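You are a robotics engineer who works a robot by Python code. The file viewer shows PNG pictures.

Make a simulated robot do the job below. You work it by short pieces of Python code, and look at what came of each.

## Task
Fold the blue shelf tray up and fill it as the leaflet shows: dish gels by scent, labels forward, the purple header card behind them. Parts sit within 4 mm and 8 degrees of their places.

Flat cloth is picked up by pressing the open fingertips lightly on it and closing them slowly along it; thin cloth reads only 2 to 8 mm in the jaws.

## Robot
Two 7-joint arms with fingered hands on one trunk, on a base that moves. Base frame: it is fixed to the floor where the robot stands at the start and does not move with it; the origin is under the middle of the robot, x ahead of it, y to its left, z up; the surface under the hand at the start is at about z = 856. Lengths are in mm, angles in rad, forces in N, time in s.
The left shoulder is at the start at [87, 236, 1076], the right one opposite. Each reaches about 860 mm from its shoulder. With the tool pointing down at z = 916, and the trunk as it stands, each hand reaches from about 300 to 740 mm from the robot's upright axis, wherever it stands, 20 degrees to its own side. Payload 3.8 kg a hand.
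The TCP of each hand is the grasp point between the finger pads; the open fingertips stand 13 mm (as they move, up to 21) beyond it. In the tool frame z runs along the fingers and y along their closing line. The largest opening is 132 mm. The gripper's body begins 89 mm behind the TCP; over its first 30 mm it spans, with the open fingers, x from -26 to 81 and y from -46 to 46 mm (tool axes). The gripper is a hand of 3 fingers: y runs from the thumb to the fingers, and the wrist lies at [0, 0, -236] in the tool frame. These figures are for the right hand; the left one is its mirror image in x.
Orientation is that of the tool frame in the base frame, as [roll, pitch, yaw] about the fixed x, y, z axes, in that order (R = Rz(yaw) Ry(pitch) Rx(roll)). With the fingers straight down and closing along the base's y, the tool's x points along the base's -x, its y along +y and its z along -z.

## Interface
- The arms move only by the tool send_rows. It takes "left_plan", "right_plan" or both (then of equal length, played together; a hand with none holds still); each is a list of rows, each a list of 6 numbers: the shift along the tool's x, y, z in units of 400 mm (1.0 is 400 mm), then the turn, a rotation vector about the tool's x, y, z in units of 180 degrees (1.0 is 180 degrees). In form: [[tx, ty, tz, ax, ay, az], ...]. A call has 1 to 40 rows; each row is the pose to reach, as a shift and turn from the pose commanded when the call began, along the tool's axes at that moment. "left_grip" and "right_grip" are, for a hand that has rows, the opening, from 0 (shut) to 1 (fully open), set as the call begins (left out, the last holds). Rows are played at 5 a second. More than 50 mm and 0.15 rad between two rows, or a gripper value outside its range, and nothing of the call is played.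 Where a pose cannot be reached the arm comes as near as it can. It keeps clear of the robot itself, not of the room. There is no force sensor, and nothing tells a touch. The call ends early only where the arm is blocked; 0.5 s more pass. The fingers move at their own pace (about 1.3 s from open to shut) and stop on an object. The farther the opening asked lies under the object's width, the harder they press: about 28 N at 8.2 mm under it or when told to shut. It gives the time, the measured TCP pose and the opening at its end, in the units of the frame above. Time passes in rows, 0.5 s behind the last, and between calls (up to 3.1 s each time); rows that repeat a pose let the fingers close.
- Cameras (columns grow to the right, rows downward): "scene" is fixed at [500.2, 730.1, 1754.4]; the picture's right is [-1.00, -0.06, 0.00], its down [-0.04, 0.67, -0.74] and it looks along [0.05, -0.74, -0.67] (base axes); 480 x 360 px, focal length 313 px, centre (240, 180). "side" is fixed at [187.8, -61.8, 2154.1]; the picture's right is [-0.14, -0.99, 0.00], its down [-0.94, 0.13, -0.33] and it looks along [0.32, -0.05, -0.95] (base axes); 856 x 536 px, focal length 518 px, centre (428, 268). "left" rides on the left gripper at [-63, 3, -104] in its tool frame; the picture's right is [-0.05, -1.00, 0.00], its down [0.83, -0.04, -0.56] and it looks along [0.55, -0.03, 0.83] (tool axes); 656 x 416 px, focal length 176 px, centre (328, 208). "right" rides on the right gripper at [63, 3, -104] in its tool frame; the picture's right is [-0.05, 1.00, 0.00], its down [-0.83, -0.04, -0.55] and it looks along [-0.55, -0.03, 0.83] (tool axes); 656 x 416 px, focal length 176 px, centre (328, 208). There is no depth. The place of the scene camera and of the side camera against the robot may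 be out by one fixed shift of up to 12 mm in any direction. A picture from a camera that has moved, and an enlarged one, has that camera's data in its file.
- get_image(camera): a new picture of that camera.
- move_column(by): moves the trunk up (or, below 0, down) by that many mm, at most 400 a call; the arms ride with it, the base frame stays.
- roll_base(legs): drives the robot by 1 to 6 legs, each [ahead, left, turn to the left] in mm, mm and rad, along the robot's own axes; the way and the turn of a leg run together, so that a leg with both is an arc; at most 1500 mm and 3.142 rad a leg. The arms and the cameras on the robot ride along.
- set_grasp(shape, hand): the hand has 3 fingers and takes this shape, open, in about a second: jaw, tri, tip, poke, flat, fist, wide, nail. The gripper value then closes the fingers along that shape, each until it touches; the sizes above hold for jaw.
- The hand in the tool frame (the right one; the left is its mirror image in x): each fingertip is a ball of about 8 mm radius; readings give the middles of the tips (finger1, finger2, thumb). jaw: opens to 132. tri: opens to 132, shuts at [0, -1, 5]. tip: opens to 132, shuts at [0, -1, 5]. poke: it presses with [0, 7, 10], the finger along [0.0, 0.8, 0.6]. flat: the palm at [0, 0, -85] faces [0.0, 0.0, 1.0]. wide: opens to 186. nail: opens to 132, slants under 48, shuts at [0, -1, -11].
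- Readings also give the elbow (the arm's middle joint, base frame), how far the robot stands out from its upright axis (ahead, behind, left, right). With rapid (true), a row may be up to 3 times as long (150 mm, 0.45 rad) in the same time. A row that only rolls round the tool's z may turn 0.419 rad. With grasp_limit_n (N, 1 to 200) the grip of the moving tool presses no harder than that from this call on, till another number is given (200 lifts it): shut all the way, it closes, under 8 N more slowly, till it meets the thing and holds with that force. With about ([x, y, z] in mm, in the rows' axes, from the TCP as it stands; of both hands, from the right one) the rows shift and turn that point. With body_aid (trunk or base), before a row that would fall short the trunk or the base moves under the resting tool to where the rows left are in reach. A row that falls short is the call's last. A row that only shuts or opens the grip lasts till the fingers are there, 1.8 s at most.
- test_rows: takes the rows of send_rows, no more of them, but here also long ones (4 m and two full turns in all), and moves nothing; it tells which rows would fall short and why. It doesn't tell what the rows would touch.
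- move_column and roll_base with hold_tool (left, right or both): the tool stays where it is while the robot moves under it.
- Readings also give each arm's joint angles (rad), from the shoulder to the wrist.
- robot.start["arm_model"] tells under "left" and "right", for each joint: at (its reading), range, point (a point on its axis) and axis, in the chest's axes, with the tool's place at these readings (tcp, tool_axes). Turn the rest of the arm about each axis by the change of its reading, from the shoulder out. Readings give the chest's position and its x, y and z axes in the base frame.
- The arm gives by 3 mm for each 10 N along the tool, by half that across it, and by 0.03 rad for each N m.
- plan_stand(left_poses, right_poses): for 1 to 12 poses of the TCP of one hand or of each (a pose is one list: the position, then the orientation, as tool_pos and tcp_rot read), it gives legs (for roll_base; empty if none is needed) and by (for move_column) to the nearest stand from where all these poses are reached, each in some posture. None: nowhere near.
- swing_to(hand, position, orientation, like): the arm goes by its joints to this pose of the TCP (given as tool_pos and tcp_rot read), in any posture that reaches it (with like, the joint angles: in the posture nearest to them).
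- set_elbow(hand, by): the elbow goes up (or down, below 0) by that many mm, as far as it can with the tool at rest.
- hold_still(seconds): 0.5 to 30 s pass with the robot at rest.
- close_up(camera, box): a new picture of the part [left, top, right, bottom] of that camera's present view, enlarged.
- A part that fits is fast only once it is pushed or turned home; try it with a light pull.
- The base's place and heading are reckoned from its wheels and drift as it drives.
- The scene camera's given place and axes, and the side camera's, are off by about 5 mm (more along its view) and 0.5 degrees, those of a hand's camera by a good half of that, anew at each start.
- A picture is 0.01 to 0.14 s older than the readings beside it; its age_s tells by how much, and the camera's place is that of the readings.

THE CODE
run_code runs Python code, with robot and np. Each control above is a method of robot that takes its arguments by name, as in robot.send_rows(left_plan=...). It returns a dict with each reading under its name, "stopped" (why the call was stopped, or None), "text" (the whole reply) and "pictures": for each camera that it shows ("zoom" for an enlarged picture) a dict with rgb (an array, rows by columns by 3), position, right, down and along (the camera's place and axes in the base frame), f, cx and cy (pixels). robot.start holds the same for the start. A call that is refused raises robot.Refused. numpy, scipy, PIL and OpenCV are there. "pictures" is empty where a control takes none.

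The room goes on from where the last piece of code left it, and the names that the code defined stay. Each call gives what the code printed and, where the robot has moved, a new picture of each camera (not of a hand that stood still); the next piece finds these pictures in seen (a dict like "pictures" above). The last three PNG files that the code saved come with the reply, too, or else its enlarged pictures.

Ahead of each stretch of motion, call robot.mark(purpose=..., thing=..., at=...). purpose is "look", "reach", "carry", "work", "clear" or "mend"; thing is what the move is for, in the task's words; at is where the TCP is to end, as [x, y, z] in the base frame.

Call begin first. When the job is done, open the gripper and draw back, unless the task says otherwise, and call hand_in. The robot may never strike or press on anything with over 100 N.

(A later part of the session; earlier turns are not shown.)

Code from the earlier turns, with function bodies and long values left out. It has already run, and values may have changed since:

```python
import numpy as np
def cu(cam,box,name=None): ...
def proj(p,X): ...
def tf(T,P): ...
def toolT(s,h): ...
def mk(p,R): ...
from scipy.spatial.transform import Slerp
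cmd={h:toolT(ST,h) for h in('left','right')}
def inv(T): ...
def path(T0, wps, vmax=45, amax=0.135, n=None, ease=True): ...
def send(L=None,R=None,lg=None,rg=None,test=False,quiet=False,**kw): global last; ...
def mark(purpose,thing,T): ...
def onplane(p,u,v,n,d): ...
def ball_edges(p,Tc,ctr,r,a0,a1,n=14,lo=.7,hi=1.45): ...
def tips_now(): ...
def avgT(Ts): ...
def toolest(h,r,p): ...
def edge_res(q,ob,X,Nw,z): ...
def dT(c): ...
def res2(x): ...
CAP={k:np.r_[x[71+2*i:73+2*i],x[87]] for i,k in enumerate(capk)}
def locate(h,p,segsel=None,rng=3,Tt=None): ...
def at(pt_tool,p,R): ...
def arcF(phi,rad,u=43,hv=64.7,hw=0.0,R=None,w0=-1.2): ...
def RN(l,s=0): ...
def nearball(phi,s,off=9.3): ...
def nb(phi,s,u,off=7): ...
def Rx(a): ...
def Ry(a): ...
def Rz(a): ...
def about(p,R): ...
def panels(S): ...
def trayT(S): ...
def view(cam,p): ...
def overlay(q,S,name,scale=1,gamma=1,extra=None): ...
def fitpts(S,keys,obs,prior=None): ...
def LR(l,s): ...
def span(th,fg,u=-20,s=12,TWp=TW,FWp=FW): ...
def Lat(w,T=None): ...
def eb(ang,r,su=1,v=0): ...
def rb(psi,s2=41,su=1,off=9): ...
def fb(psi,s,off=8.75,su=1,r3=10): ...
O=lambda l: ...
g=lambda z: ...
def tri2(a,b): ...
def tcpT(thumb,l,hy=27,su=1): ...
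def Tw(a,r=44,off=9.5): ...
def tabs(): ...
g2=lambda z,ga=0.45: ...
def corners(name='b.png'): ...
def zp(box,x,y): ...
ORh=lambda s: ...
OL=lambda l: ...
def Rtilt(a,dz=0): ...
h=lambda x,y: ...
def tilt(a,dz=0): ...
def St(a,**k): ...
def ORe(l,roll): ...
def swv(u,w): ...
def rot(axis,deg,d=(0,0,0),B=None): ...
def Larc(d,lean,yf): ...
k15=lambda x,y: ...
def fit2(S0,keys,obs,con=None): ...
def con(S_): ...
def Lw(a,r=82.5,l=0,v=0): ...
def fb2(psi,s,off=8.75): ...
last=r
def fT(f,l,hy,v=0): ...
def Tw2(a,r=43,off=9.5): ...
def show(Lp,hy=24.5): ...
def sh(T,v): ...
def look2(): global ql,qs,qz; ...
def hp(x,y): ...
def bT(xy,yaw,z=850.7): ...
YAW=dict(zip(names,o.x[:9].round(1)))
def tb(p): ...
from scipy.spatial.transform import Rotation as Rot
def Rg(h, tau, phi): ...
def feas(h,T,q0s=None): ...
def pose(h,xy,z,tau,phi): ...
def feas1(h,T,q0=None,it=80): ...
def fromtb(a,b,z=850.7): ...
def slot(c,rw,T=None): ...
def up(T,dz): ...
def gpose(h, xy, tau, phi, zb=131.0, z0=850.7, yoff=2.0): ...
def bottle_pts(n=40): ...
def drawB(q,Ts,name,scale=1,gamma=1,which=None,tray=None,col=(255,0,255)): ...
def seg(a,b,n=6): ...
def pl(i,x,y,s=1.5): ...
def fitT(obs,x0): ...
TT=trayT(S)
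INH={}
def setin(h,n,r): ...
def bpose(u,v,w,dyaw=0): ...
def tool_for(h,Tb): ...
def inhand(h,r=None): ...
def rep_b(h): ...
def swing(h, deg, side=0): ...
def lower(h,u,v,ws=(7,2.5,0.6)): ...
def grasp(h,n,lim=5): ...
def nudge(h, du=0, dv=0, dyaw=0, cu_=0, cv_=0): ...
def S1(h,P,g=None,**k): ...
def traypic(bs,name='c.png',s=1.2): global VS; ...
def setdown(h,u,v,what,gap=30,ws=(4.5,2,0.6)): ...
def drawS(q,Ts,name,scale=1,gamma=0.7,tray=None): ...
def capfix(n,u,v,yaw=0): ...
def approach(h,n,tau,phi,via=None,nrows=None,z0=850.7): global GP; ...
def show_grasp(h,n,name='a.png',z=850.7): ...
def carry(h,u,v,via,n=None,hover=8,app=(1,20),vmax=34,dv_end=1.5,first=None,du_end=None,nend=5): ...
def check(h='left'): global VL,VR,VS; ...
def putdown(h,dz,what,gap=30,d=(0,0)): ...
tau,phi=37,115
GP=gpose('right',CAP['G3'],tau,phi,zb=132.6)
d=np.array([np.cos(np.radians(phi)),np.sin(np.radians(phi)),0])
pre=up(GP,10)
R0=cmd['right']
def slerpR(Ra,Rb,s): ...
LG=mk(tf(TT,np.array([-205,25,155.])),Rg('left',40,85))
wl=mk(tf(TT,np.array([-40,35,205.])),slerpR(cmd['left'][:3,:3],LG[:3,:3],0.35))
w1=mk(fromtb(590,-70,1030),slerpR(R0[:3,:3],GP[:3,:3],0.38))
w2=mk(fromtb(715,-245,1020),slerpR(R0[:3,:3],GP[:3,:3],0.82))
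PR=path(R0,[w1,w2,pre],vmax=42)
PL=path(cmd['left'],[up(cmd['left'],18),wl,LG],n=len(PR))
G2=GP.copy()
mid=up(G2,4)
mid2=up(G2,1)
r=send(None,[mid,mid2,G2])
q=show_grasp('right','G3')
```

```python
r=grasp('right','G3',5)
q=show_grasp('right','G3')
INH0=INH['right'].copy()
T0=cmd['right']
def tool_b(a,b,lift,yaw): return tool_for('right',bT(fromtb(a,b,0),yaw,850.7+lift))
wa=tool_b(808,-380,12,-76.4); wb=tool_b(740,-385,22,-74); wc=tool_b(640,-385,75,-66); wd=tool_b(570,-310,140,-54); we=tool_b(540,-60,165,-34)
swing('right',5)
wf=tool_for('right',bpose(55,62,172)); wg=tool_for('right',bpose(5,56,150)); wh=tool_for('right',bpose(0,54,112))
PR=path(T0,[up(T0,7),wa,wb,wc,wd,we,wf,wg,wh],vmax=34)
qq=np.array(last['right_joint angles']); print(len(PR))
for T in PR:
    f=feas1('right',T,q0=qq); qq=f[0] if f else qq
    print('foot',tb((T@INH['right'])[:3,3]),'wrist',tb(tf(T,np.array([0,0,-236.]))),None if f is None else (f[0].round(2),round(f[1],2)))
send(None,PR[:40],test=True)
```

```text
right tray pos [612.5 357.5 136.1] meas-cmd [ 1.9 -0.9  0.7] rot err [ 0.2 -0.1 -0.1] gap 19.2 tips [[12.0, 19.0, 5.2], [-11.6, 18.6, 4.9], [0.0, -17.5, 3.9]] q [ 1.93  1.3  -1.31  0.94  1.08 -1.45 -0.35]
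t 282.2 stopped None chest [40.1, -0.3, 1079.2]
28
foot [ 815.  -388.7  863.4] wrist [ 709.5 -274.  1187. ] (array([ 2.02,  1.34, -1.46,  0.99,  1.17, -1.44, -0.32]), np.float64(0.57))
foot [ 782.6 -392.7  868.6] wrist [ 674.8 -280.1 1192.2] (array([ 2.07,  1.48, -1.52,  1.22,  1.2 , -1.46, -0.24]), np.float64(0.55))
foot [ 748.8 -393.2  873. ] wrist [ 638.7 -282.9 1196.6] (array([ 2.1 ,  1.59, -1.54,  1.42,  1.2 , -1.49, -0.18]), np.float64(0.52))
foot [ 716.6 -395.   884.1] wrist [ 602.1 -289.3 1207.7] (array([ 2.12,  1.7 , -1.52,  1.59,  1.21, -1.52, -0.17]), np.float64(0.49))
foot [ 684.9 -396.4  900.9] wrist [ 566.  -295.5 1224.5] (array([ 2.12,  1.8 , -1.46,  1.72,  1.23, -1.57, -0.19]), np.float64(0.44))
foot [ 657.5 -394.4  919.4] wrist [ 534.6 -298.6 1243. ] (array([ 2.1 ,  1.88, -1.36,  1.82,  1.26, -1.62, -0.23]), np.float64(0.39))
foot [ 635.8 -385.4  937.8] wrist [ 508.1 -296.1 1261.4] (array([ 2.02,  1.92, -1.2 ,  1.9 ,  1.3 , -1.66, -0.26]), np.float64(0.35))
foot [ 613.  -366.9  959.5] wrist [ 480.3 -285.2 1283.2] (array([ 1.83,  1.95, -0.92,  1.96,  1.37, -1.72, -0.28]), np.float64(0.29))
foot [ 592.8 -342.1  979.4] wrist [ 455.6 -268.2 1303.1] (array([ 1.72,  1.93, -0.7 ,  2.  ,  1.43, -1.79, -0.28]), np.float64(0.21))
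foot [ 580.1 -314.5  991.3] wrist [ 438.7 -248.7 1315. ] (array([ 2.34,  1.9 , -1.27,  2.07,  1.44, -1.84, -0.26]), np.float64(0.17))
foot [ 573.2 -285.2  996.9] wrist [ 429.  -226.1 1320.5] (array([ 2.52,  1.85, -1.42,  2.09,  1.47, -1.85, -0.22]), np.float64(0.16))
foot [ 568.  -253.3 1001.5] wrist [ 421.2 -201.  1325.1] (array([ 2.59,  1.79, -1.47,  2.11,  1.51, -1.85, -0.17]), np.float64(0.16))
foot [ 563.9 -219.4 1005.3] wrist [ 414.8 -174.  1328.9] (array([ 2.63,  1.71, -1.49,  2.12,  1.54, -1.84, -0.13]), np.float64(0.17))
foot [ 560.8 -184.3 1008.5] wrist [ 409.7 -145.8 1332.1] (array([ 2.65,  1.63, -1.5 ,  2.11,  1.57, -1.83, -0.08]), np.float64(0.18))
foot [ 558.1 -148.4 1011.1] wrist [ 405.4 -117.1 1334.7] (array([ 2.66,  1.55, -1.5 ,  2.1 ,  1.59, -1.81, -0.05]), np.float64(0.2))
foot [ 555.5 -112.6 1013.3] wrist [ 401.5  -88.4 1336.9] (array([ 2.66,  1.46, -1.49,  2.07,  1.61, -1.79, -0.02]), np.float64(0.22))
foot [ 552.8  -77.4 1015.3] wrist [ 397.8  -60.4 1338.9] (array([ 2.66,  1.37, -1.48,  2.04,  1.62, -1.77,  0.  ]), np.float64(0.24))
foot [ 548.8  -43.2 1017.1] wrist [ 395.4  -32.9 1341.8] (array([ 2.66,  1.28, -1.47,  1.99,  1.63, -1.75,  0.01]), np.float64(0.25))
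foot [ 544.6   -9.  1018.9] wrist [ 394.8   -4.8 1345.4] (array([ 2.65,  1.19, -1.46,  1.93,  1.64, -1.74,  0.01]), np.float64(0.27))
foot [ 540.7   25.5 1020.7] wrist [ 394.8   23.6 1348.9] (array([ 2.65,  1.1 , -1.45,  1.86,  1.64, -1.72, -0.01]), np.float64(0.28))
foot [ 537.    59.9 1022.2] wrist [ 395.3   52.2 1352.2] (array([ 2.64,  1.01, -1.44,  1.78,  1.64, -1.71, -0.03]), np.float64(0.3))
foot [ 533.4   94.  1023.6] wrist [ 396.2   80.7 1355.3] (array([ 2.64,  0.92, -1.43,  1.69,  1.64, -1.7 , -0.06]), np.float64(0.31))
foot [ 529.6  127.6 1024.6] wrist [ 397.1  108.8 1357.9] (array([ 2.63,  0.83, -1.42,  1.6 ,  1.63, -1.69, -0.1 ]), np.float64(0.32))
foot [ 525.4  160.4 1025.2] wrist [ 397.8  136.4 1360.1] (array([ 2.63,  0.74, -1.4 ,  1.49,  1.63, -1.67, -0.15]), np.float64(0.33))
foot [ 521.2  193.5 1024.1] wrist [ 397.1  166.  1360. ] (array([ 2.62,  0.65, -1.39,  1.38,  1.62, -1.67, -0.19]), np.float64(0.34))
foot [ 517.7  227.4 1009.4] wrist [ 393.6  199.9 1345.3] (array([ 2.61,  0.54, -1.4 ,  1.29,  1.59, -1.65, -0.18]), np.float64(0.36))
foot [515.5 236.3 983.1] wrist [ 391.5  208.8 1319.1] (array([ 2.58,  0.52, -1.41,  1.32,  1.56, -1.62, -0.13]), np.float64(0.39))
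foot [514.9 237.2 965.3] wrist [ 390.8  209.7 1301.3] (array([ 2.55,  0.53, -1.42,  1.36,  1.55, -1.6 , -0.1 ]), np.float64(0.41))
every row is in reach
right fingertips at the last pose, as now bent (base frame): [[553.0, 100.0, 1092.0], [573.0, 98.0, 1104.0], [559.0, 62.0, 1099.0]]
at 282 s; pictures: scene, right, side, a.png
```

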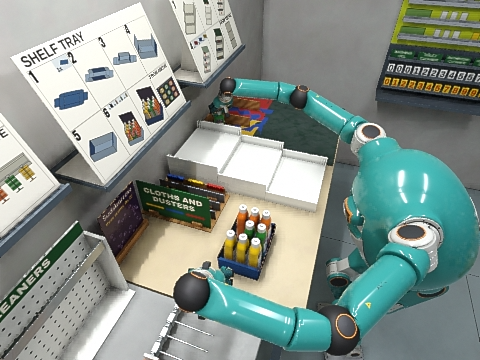

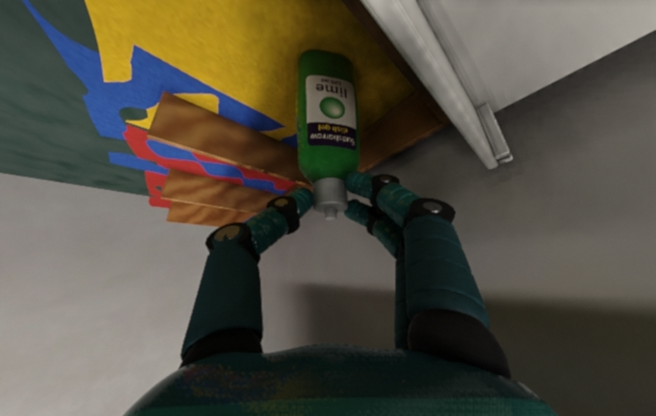

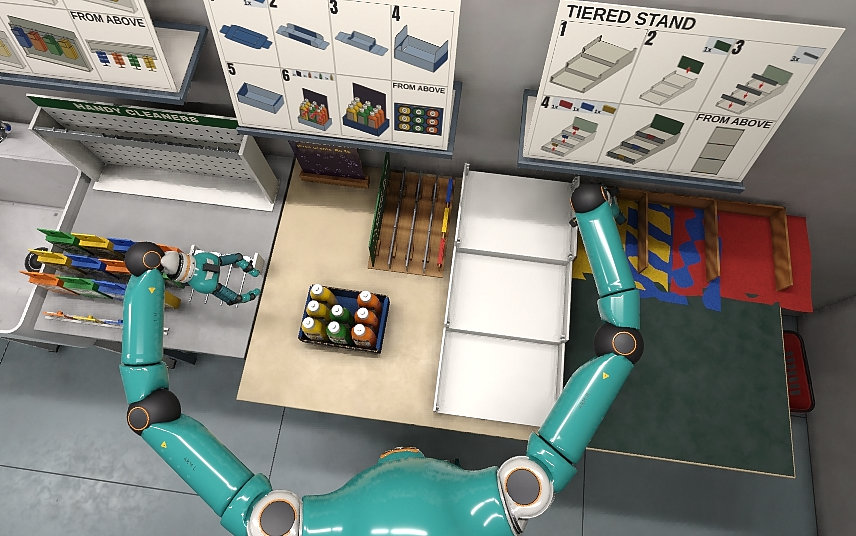

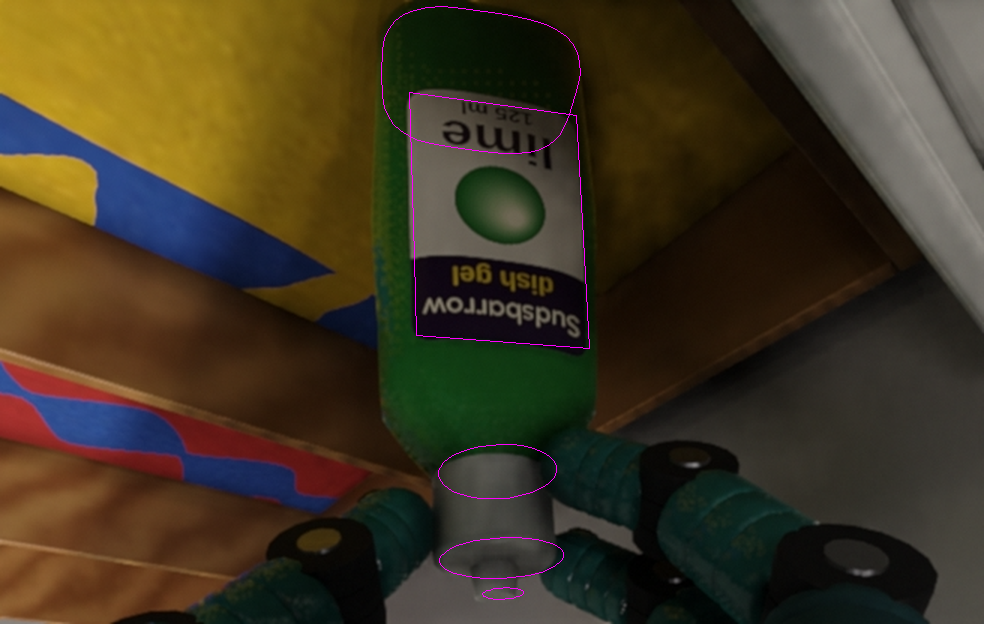

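```python
PR=[up(T0,6)]+PR
mark('carry','lime dish gel',tool_for('right',bpose(0,37.5,0)))
r=send(None,PR)
rep_b('right')
Tb=inhand('right')
q=view('right',cu('right',[258,50,402,226])); drawB(q,[Tb],'a.png',1.5,which=(1,7,8,9,10),tray=TT)
o='left'; q=robot.get_image(camera=o)['pictures'][o]; c=proj(view(o,q),tf(Tb,np.array([0,0,50.])))
bx=[int(c[0]-70),int(c[1]-44),int(c[0]+70),int(c[1]+44)]
drawS(view(o,cu(o,bx)),[Tb,bpose(-57.5,37.1,0),bpose(-57.5,-3.4,0)],'b.png',1.4,tray=TT)
drawS(view('side',cu('side',[275,255,418,358])),[Tb],'c.png',1.0)
```

```text
right tray pos [  4.8  52.4 251.1] meas-cmd [ 1.  -1.   0.3] rot err [ 0.   0.1 -0.1] gap 17.9 tips [[12.6, 18.2, 5.4], [-12.3, 17.6, 4.9], [0.3, -16.5, 3.3]] q [ 2.52  0.53 -1.37  1.37  1.51 -1.64 -0.09]
t 288.5 stopped None chest [40.2, -0.2, 1079.1]
bottle in tray [  0.8  53.  114.9] rot [ 0.   0.1 -0.1]
at 289 s; pictures: scene, right, side, a.png, b.png, c.png
```

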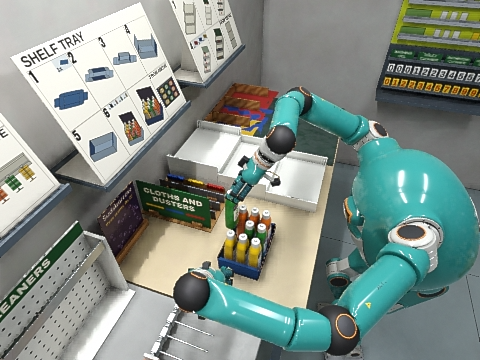

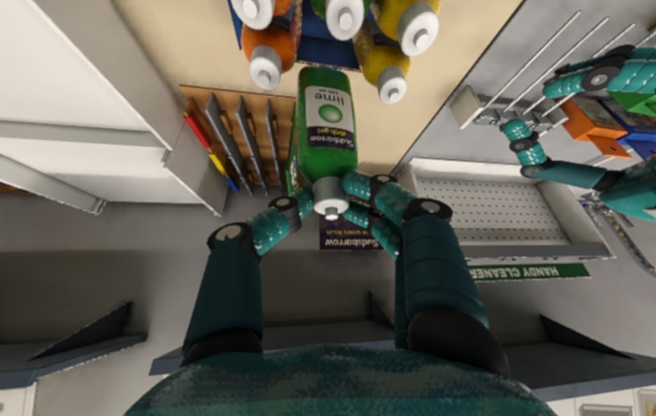

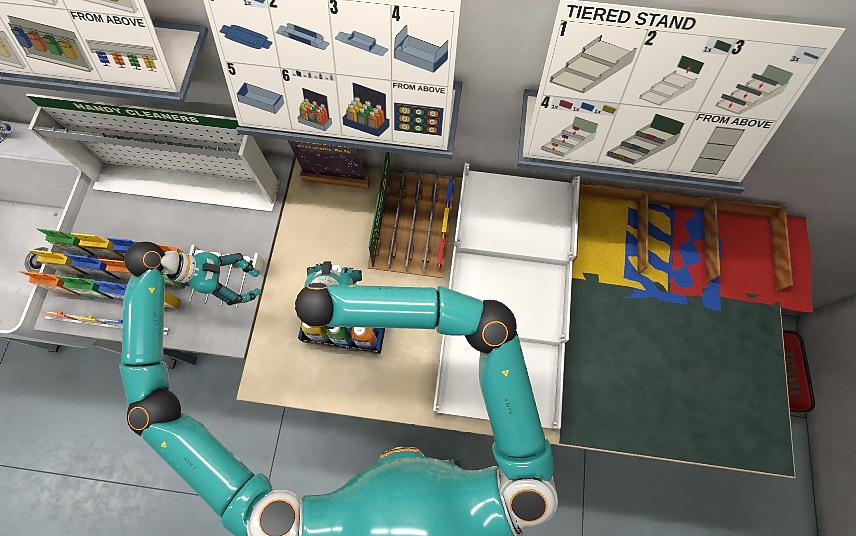

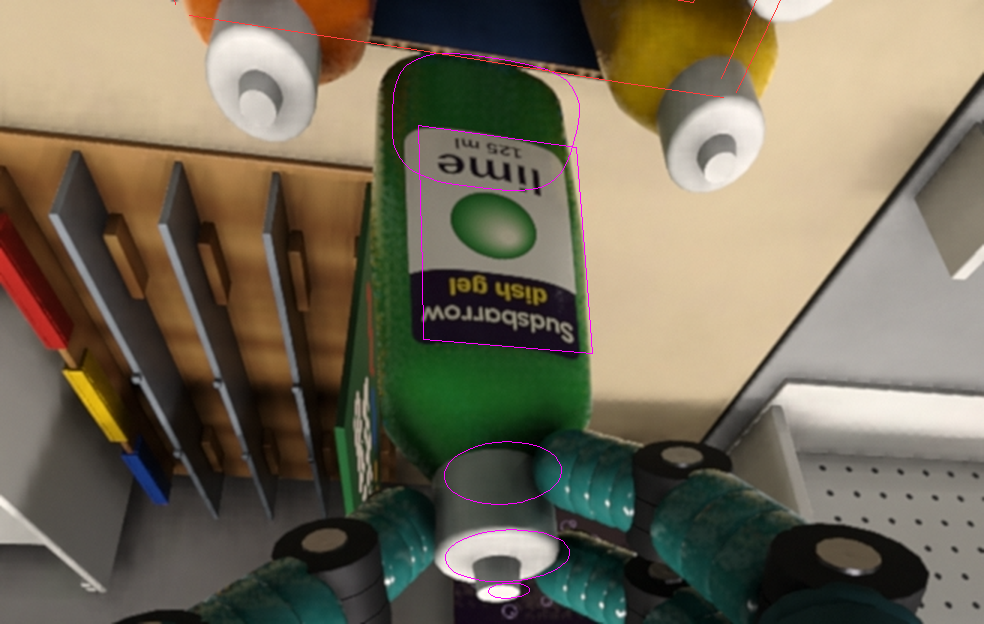

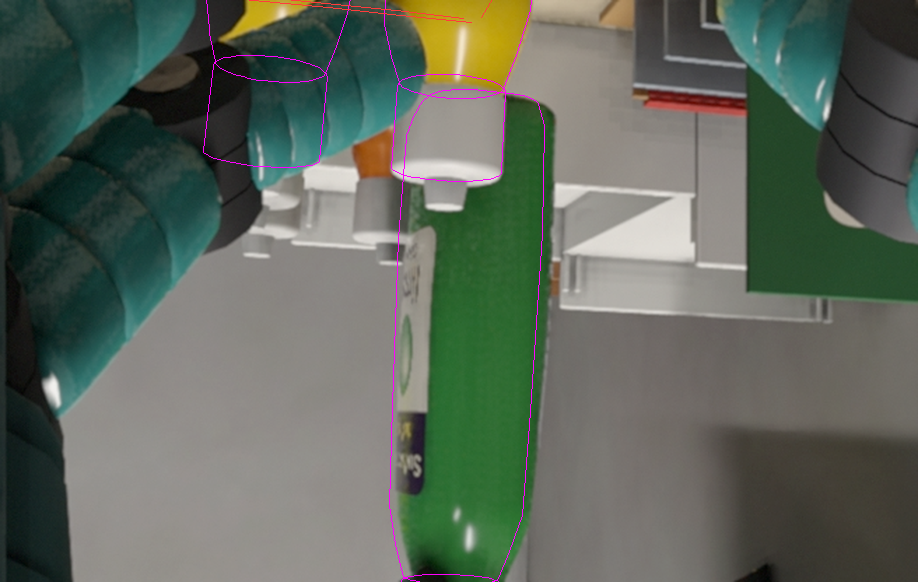

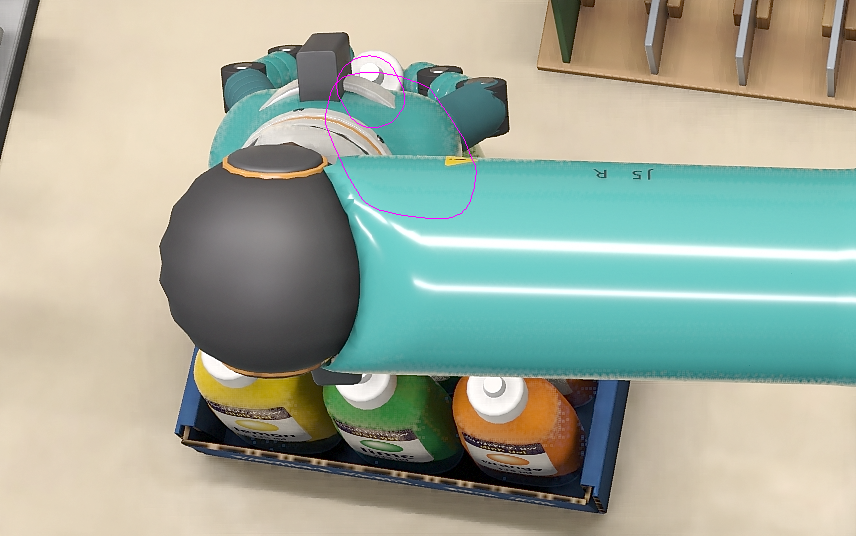

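```python
nudge('right',du=4.4,dv=1.8,cu_=2.3,cv_=0.6)
rep_b('right')
Tb=inhand('right')
q=view('right',cu('right',[258,50,402,226])); drawB(q,[Tb,bpose(-57.5,37.1,0),bpose(57.5,38,0)],'a.png',1.5,which=(1,7,8,9,10),tray=TT)
o='left'; q=robot.get_image(camera=o)['pictures'][o]; c=proj(view(o,q),tf(Tb,np.array([0,0,65.])))
bx=[int(c[0]-85),int(c[1]-54),int(c[0]+85),int(c[1]+54)]
drawS(view(o,cu(o,bx)),[Tb,bpose(-57.5,37.1,0),bpose(57.5,38,0)],'b.png',1.4,tray=TT)
drawS(view('right',cu('right',[218,0,438,140])),[bpose(-57.5,37.1,0),bpose(57.5,38,0),bpose(0,-3.4,0),bpose(-57.5,-3.4,0),bpose(57.5,-3.4,0)],'c.png',1.4,tray=TT)
```

```text
bottle in tray [  5.2  54.8 114.9] rot [ 0.5 -0.9 -0.1]
at 289 s; pictures: a.png, b.png, c.png
```

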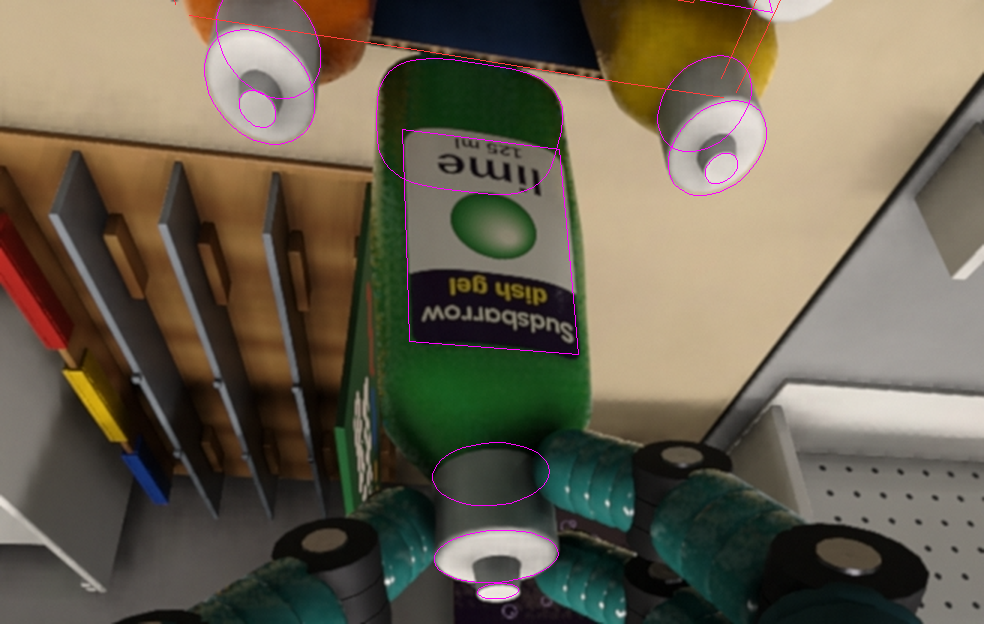

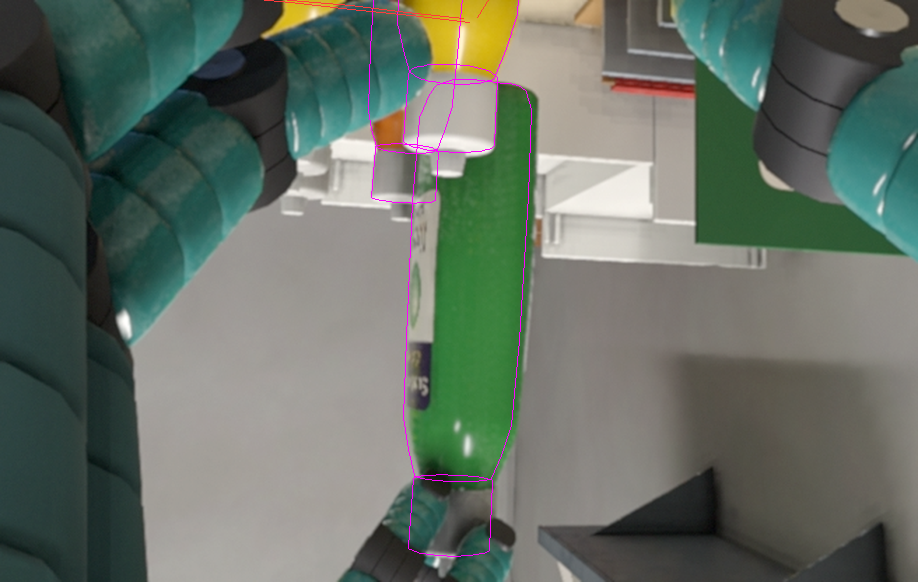

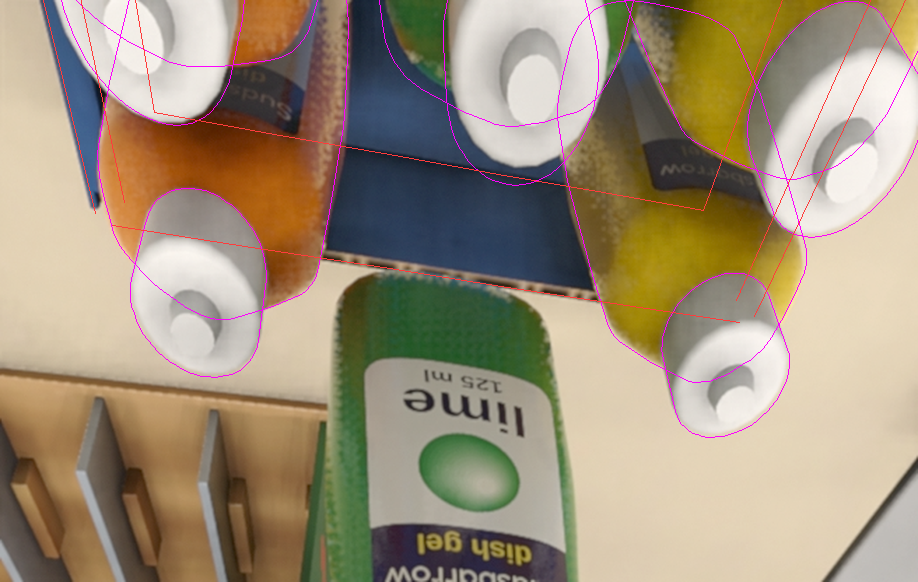

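```python
nudge('right',dv=0.7,cv_=0.3)
qr=view('right',robot.get_image(camera='right')['pictures']['right'])
Tt=toolT(last,'right')
def intool(u,v,x):
    X=onplane(qr,u,v,Tt[:3,0],Tt[:3,0]@Tt[:3,3]+x); return tf(inv(Tt),X)
J=[intool(384,179,21),intool(429,206,22),intool(283,201,9),intool(228,232,10)]
print(np.round(J,1))
Tf=tool_for('right',bpose(0,37.8,0))
def capd(p,c):
    p=tf(inv(TT),p); r=np.hypot(p[0]-c[0],p[1]-c[1]); 
    d1=np.hypot(max(r-12.3,0),max(p[2]-142.1,0)); d2=np.hypot(max(r-5,0),max(p[2]-150.8,0)); return min(d1,d2)
caps={'Yb':(-57.5,37.1),'Ob':(57.5,38),'Gm':(-1,-5),'Ym':(-57.5,-3.4),'Om':(57.5,-3.4),'Gf':(0,-43),'Of':(57.5,-43),'Yf':(-57.5,-43)}
for name,x,tip,j1,j2 in [('f1',12,[18,5],J[0][1:],J[1][1:]),('f2',-12,[18,5],J[0][1:],J[1][1:]),('th',0,[-17,4],J[2][1:],J[3][1:])]:
    for op in (0,6):
        s=np.sign(tip[0]); pts=[np.array([x,*(np.array(a)*(1-t)+np.array(b)*t)])+np.array([0,s*op,0]) for a,b in ((tip,j1),(j1,j2)) for t in np.linspace(0,1,6)]
        print(name,op,{k:round(min(capd(tf(Tf,p),c) for p in pts)-11,1) for k,c in caps.items()})
print('cam',[tf(inv(TT),tf(Tf,np.array(p))).round(0) for p in ([81,0,-89.],[81,0,-119.],[45,0,-89.])])
```

```text
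[[ 21.   32.6 -13.5]
 [ 22.   43.2 -44.1]
 [  9.  -28.2 -12.6]
 [ 10.  -49.  -41.3]]
f1 0 {'Yb': np.float64(15.8), 'Ob': np.float64(50.1), 'Gm': np.float64(7.9), 'Ym': np.float64(10.2), 'Om': np.float64(54.5), 'Gf': np.float64(35.4), 'Of': np.float64(76.2), 'Yf': np.float64(32.5)}
f1 6 {'Yb': np.float64(12.1), 'Ob': np.float64(56.1), 'Gm': np.float64(11.2), 'Ym': np.float64(5.0), 'Om': np.float64(59.6), 'Gf': np.float64(37.8), 'Of': np.float64(79.8), 'Yf': np.float64(29.4)}
f2 0 {'Yb': np.float64(9.8), 'Ob': np.float64(53.1), 'Gm': np.float64(27.4), 'Ym': np.float64(24.8), 'Om': np.float64(67.1), 'Gf': np.float64(58.1), 'Of': np.float64(93.1), 'Yf': np.float64(53.4)}
f2 6 {'Yb': np.float64(5.2), 'Ob': np.float64(58.8), 'Gm': np.float64(29.6), 'Ym': np.float64(21.4), 'Om': np.float64(71.5), 'Gf': np.float64(59.9), 'Of': np.float64(96.3), 'Yf': np.float64(51.1)}
th 0 {'Yb': np.float64(52.1), 'Ob': np.float64(4.5), 'Gm': np.float64(27.0), 'Ym': np.float64(64.5), 'Om': np.float64(20.0), 'Gf': np.float64(61.3), 'Of': np.float64(52.6), 'Yf': np.float64(90.1)}
th 6 {'Yb': np.float64(58.1), 'Ob': np.float64(-0.2), 'Gm': np.float64(30.6), 'Ym': np.float64(70.2), 'Om': np.float64(19.1), 'Gf': np.float64(64.6), 'Of': np.float64(53.3), 'Yf': np.float64(94.9)}
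cam [array([ 25., -77., 172.]), array([ 29., -92., 198.]), array([ 19., -47., 191.])]
at 289 s; pictures: none, as the robot has not moved
```

```python
P=path(cmd['right'],[tool_for('right',bpose(-0.3,49,90)),tool_for('right',bpose(-0.3,43.5,58)),tool_for('right',bpose(-0.3,40,30)),tool_for('right',bpose(-0.3,38.2,6))],vmax=22)
print([tf(inv(TT),(T@INH['right'])[:3,3]).round(0).astype(int).tolist() for T in P])
r=send(None,P); rep_b('right')
Tb=inhand('right')
drawS(view('right',cu('right',[248,100,408,230])),[Tb,bpose(-57.5,37.1,0),bpose(57.5,38,0)],'a.png',1.4,tray=TT)
o='left'; q=robot.get_image(camera=o)['pictures'][o]; c=proj(view(o,q),tf(Tb,np.array([0,0,90.])))
bx=[int(c[0]-60),int(c[1]-38),int(c[0]+60),int(c[1]+38)]
drawS(view(o,cu(o,bx)),[Tb,bpose(-57.5,37.1,0)],'b.png',1.4,tray=TT)
drawS(view('side',cu('side',[275,268,418,358])),[Tb],'c.png',1.0)
```

```text
[[2, 52, 103], [0, 47, 82], [0, 44, 61], [0, 41, 40], [0, 39, 18], [0, 38, 9]]
right tray pos [  3.1  38.3 144.4] meas-cmd [ 1.8  1.5 -0.4] rot err [-0.  -0.1  0.2] gap 18.3 tips [[12.6, 18.2, 5.4], [-11.9, 17.1, 4.7], [0.3, -16.5, 3.3]] q [ 2.38  0.52 -1.45  1.58  1.4  -1.52  0.11]
t 291.0 stopped None chest [40.2, -0.3, 1079.2]
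bottle in tray [ 1.7 39.7  8.2] rot [-0.  -0.1  0.2]
at 291 s; pictures: scene, right, side, a.png, b.png, c.png
```

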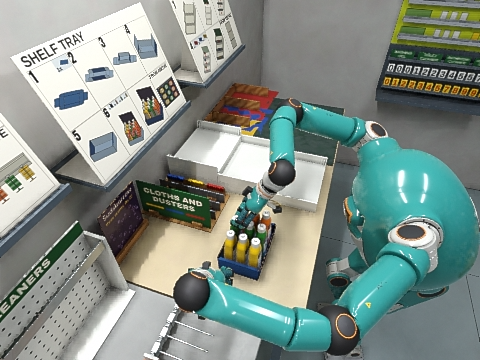

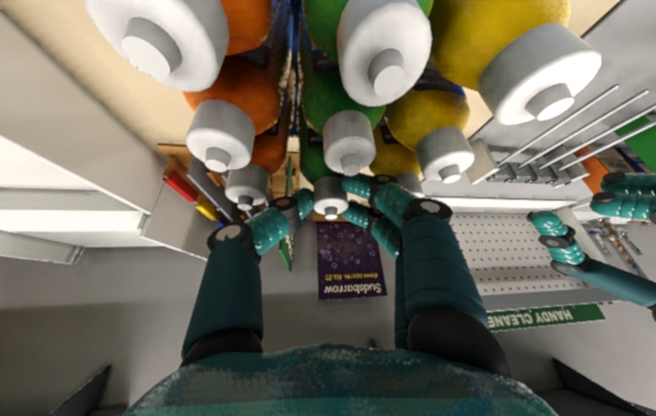

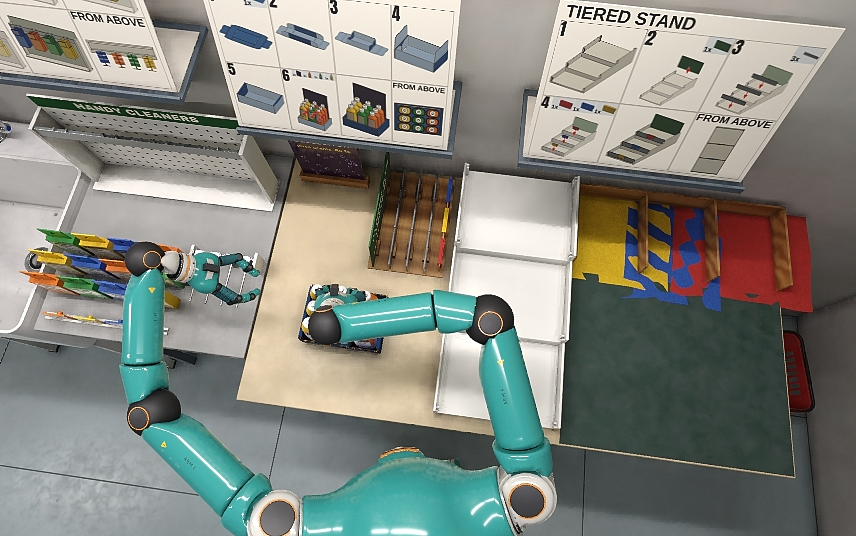

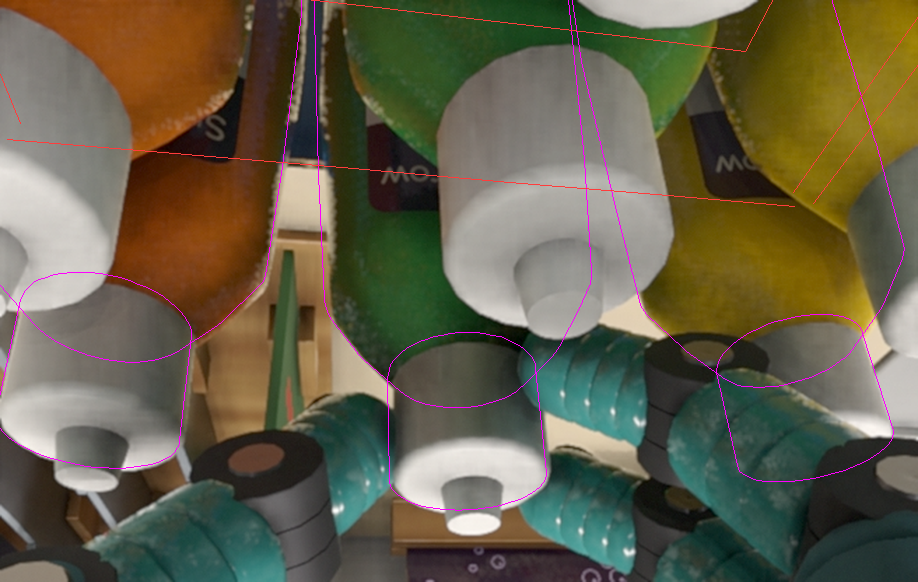

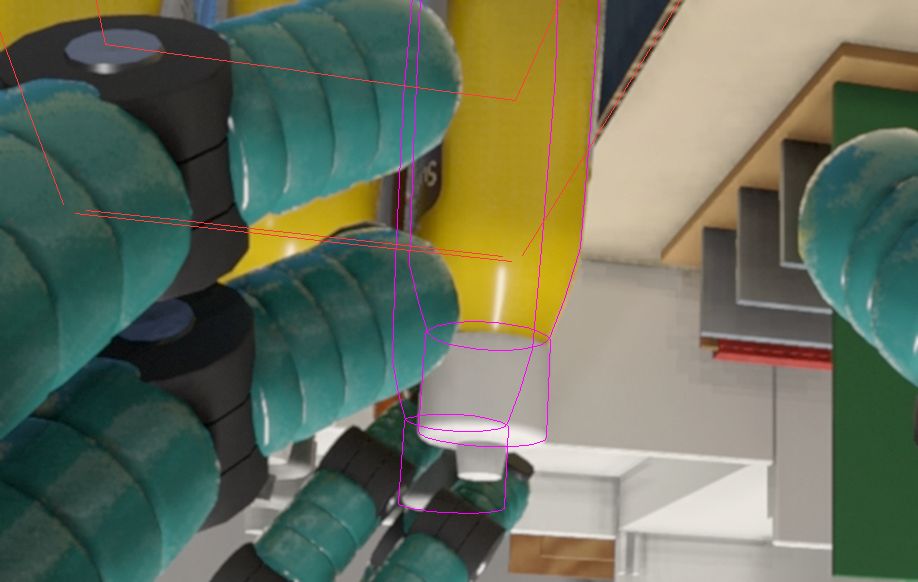

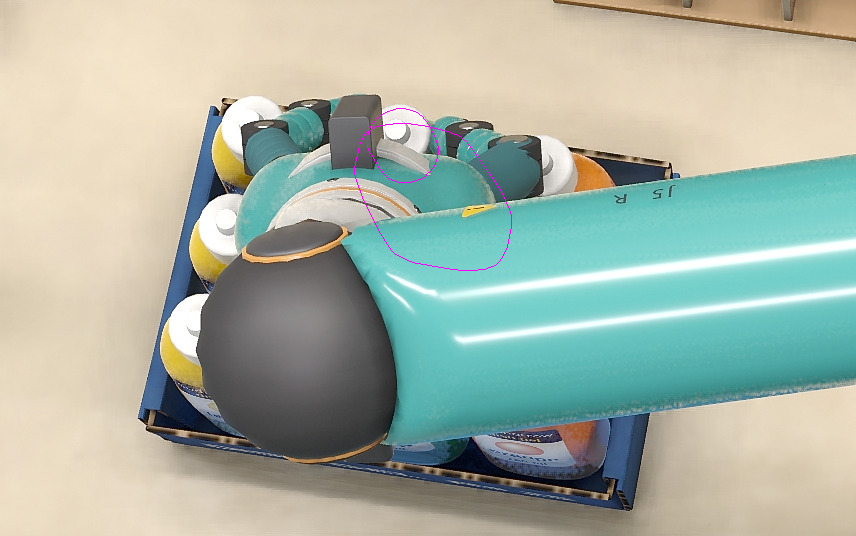

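```python
T=cmd['right'].copy(); T[:3,3]+=TT[:3,0]*(-0.8)+TT[:3,1]*(-2.3)
r=S1('right',[up(T,-2.5),up(T,-5.6)]); rep_b('right')
Tb=inhand('right')
drawS(view('right',cu('right',[248,100,408,230])),[Tb,bpose(-57.5,37.1,0),bpose(57.5,38,0)],'a.png',1.4,tray=TT)
drawS(view('side',cu('side',[275,268,418,358])),[Tb],'c.png',1.0)
```

```text
right tray pos [  1.2  34.4 139.8] meas-cmd [ 0.7 -0.1  0.6] rot err [ 0.1 -0.1  0.2] gap 18.3 tips [[12.6, 18.2, 5.4], [-11.9, 17.1, 4.7], [0.3, -16.5, 3.3]] q [ 2.38  0.51 -1.46  1.58  1.39 -1.52  0.13]
t 291.8 stopped None chest [40.2, -0.4, 1079.2]
bottle in tray [-0.2 36.   3.6] rot [ 0.1 -0.1  0.2]
at 292 s; pictures: scene, right, side, a.png, c.png
```

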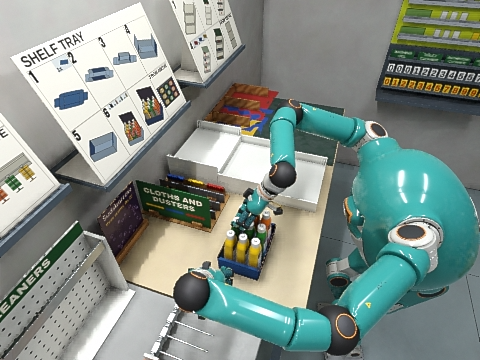

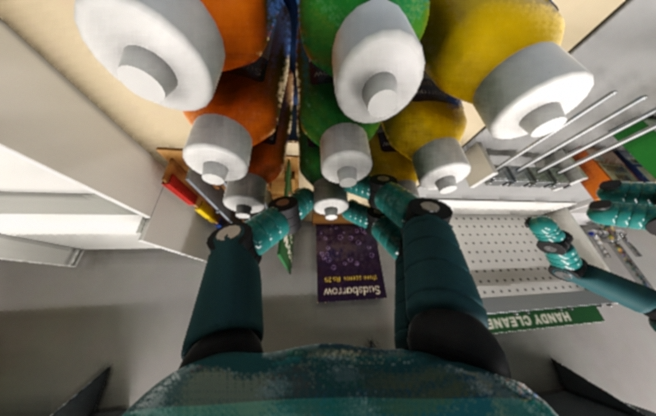

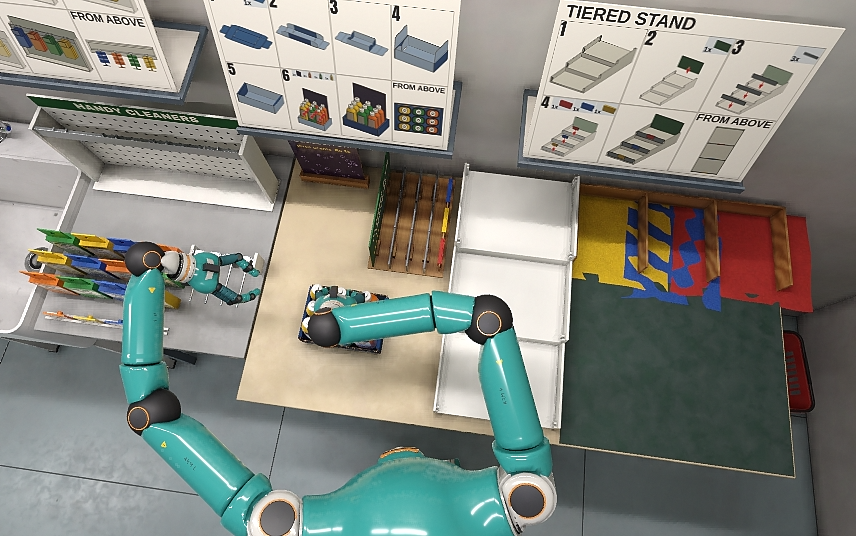

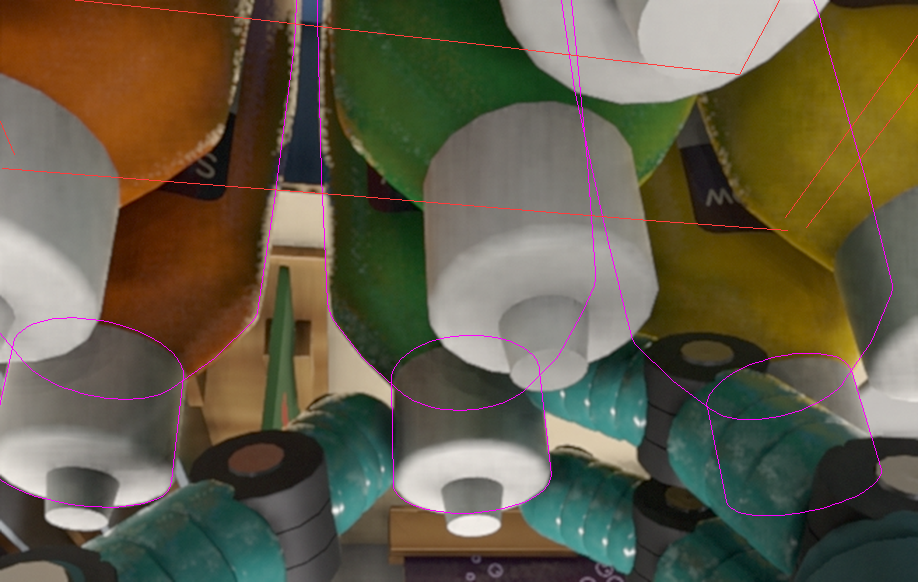

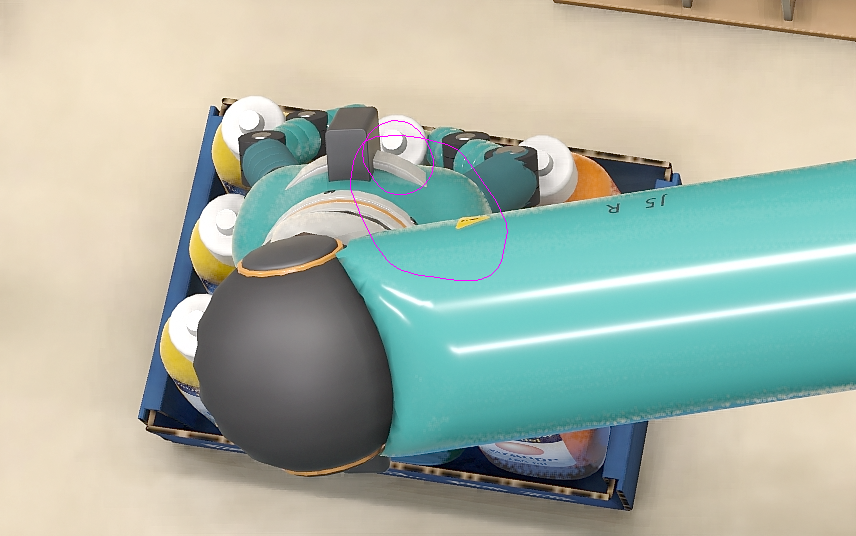

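```python
T=up(cmd['right'],-1.2); T[:3,3]+=TT[:3,1]*0.3
mark('clear','lime dish gel',up(T,38))
r=S1('right',[T,T,up(T,3),up(T,18),up(T,38)],27/186)
bs=[bpose(0,37.6,0),bpose(-57.5,37.1,0),bpose(57.5,38,0),bpose(0,-3.4,0),bpose(-57.5,-3.4,0),bpose(57.5,-3.4,0),bpose(0,-43.1,0),bpose(-57.5,-43.1,0),bpose(57.5,-43.1,0)]
drawB(view('right',cu('right',[130,0,560,272])),bs,'a.png',2,which=(8,9,10),tray=TT)
```

```text
right tray pos [ -0.2  35.1 176.6] meas-cmd [-0.7  0.3  0.6] rot err [-0.  -0.1  0.2] gap 25.8 tips [[12.3, 21.7, 5.9], [-11.6, 21.5, 5.1], [0.0, -22.8, 5.3]] q [ 2.42  0.52 -1.41  1.54  1.44 -1.56  0.07]
t 293.2 stopped None chest [40.1, -0.3, 1079.2]
at 293 s; pictures: scene, right, side, a.png
```

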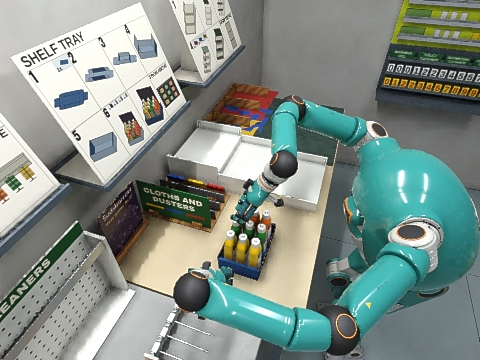

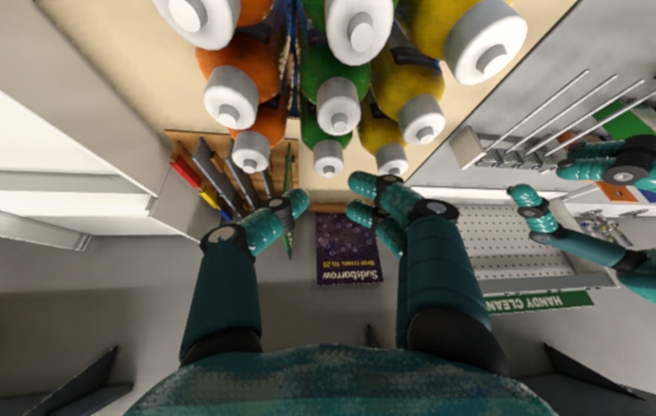

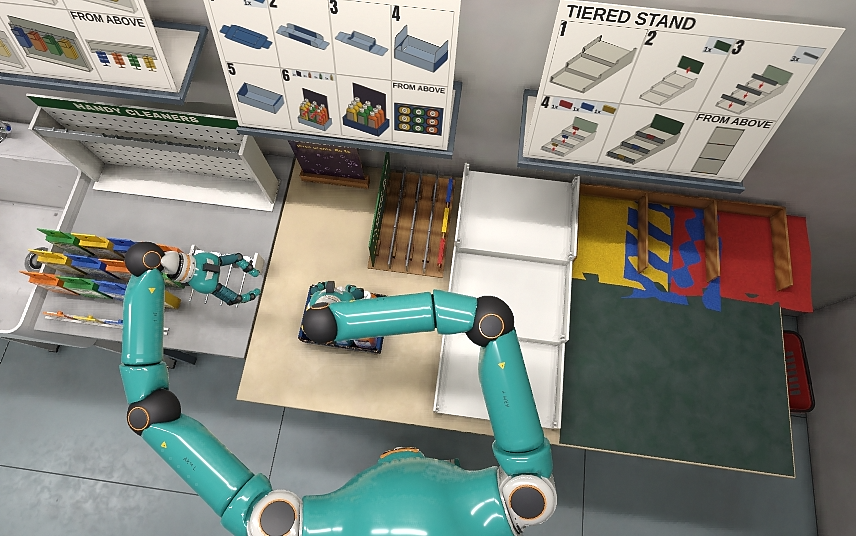

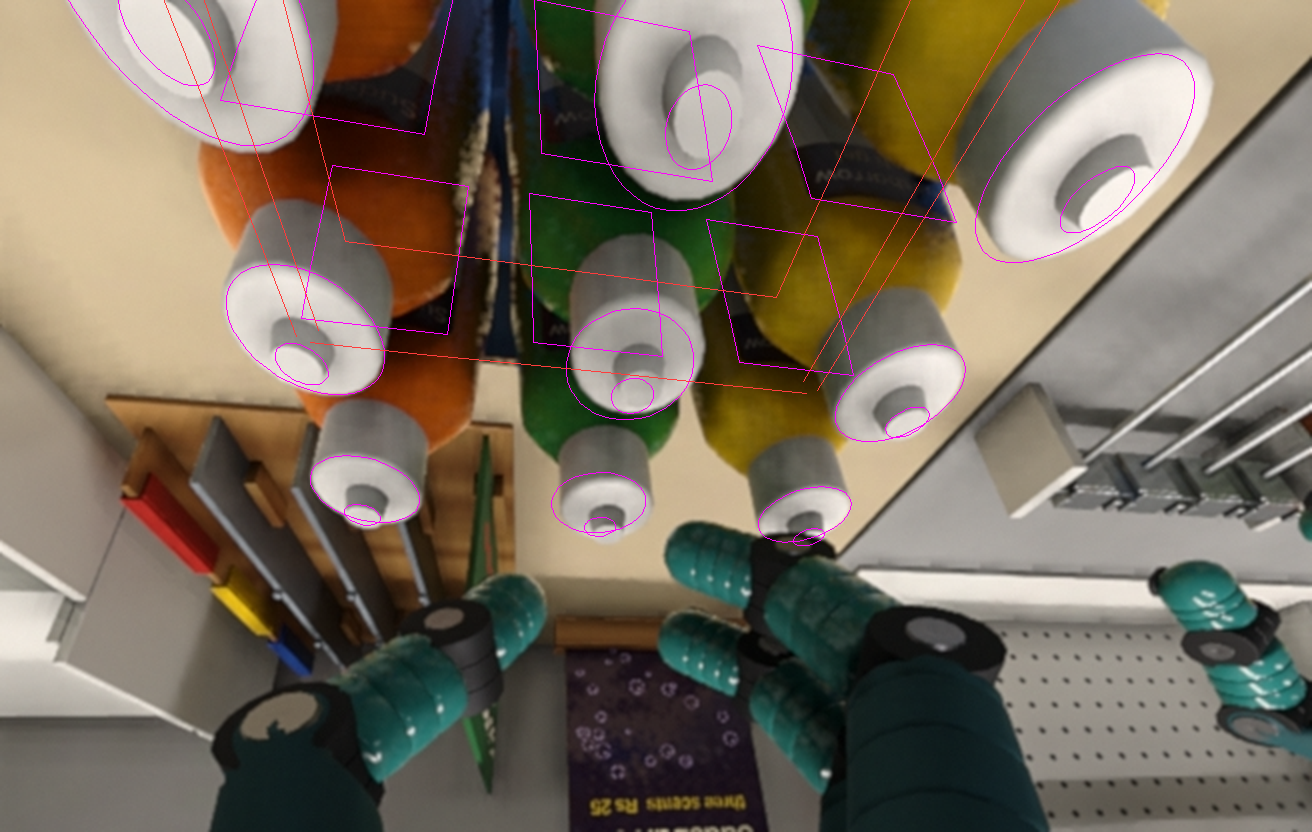

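```python
bs=[bpose(0,36.3,0),bpose(-57.5,36.3,0),bpose(57.5,36.3,0),bpose(0,-3.4,0),bpose(-57.5,-3.4,0),bpose(57.5,-3.4,0)]
QA=view('right',cu('right',[225,90,425,216])); drawB(QA,bs,'a.png',2,which=(7,8,9),tray=TT)
o='left'; q=robot.get_image(camera=o)['pictures'][o]; c=proj(view(o,q),tf(bs[0],np.array([0,0,130.])))
bx=[int(c[0]-50),int(c[1]-32),int(c[0]+50),int(c[1]+32)]
QB=view(o,cu(o,bx)); drawB(QB,bs[:3],'b.png',1.6,which=(7,8,9))
QC=view('side',cu('side',[295,275,400,335])); drawB(QC,bs[:3],'c.png',1.2,which=(8,9),tray=TT)
```

```text
at 293 s; pictures: a.png, b.png, c.png
```

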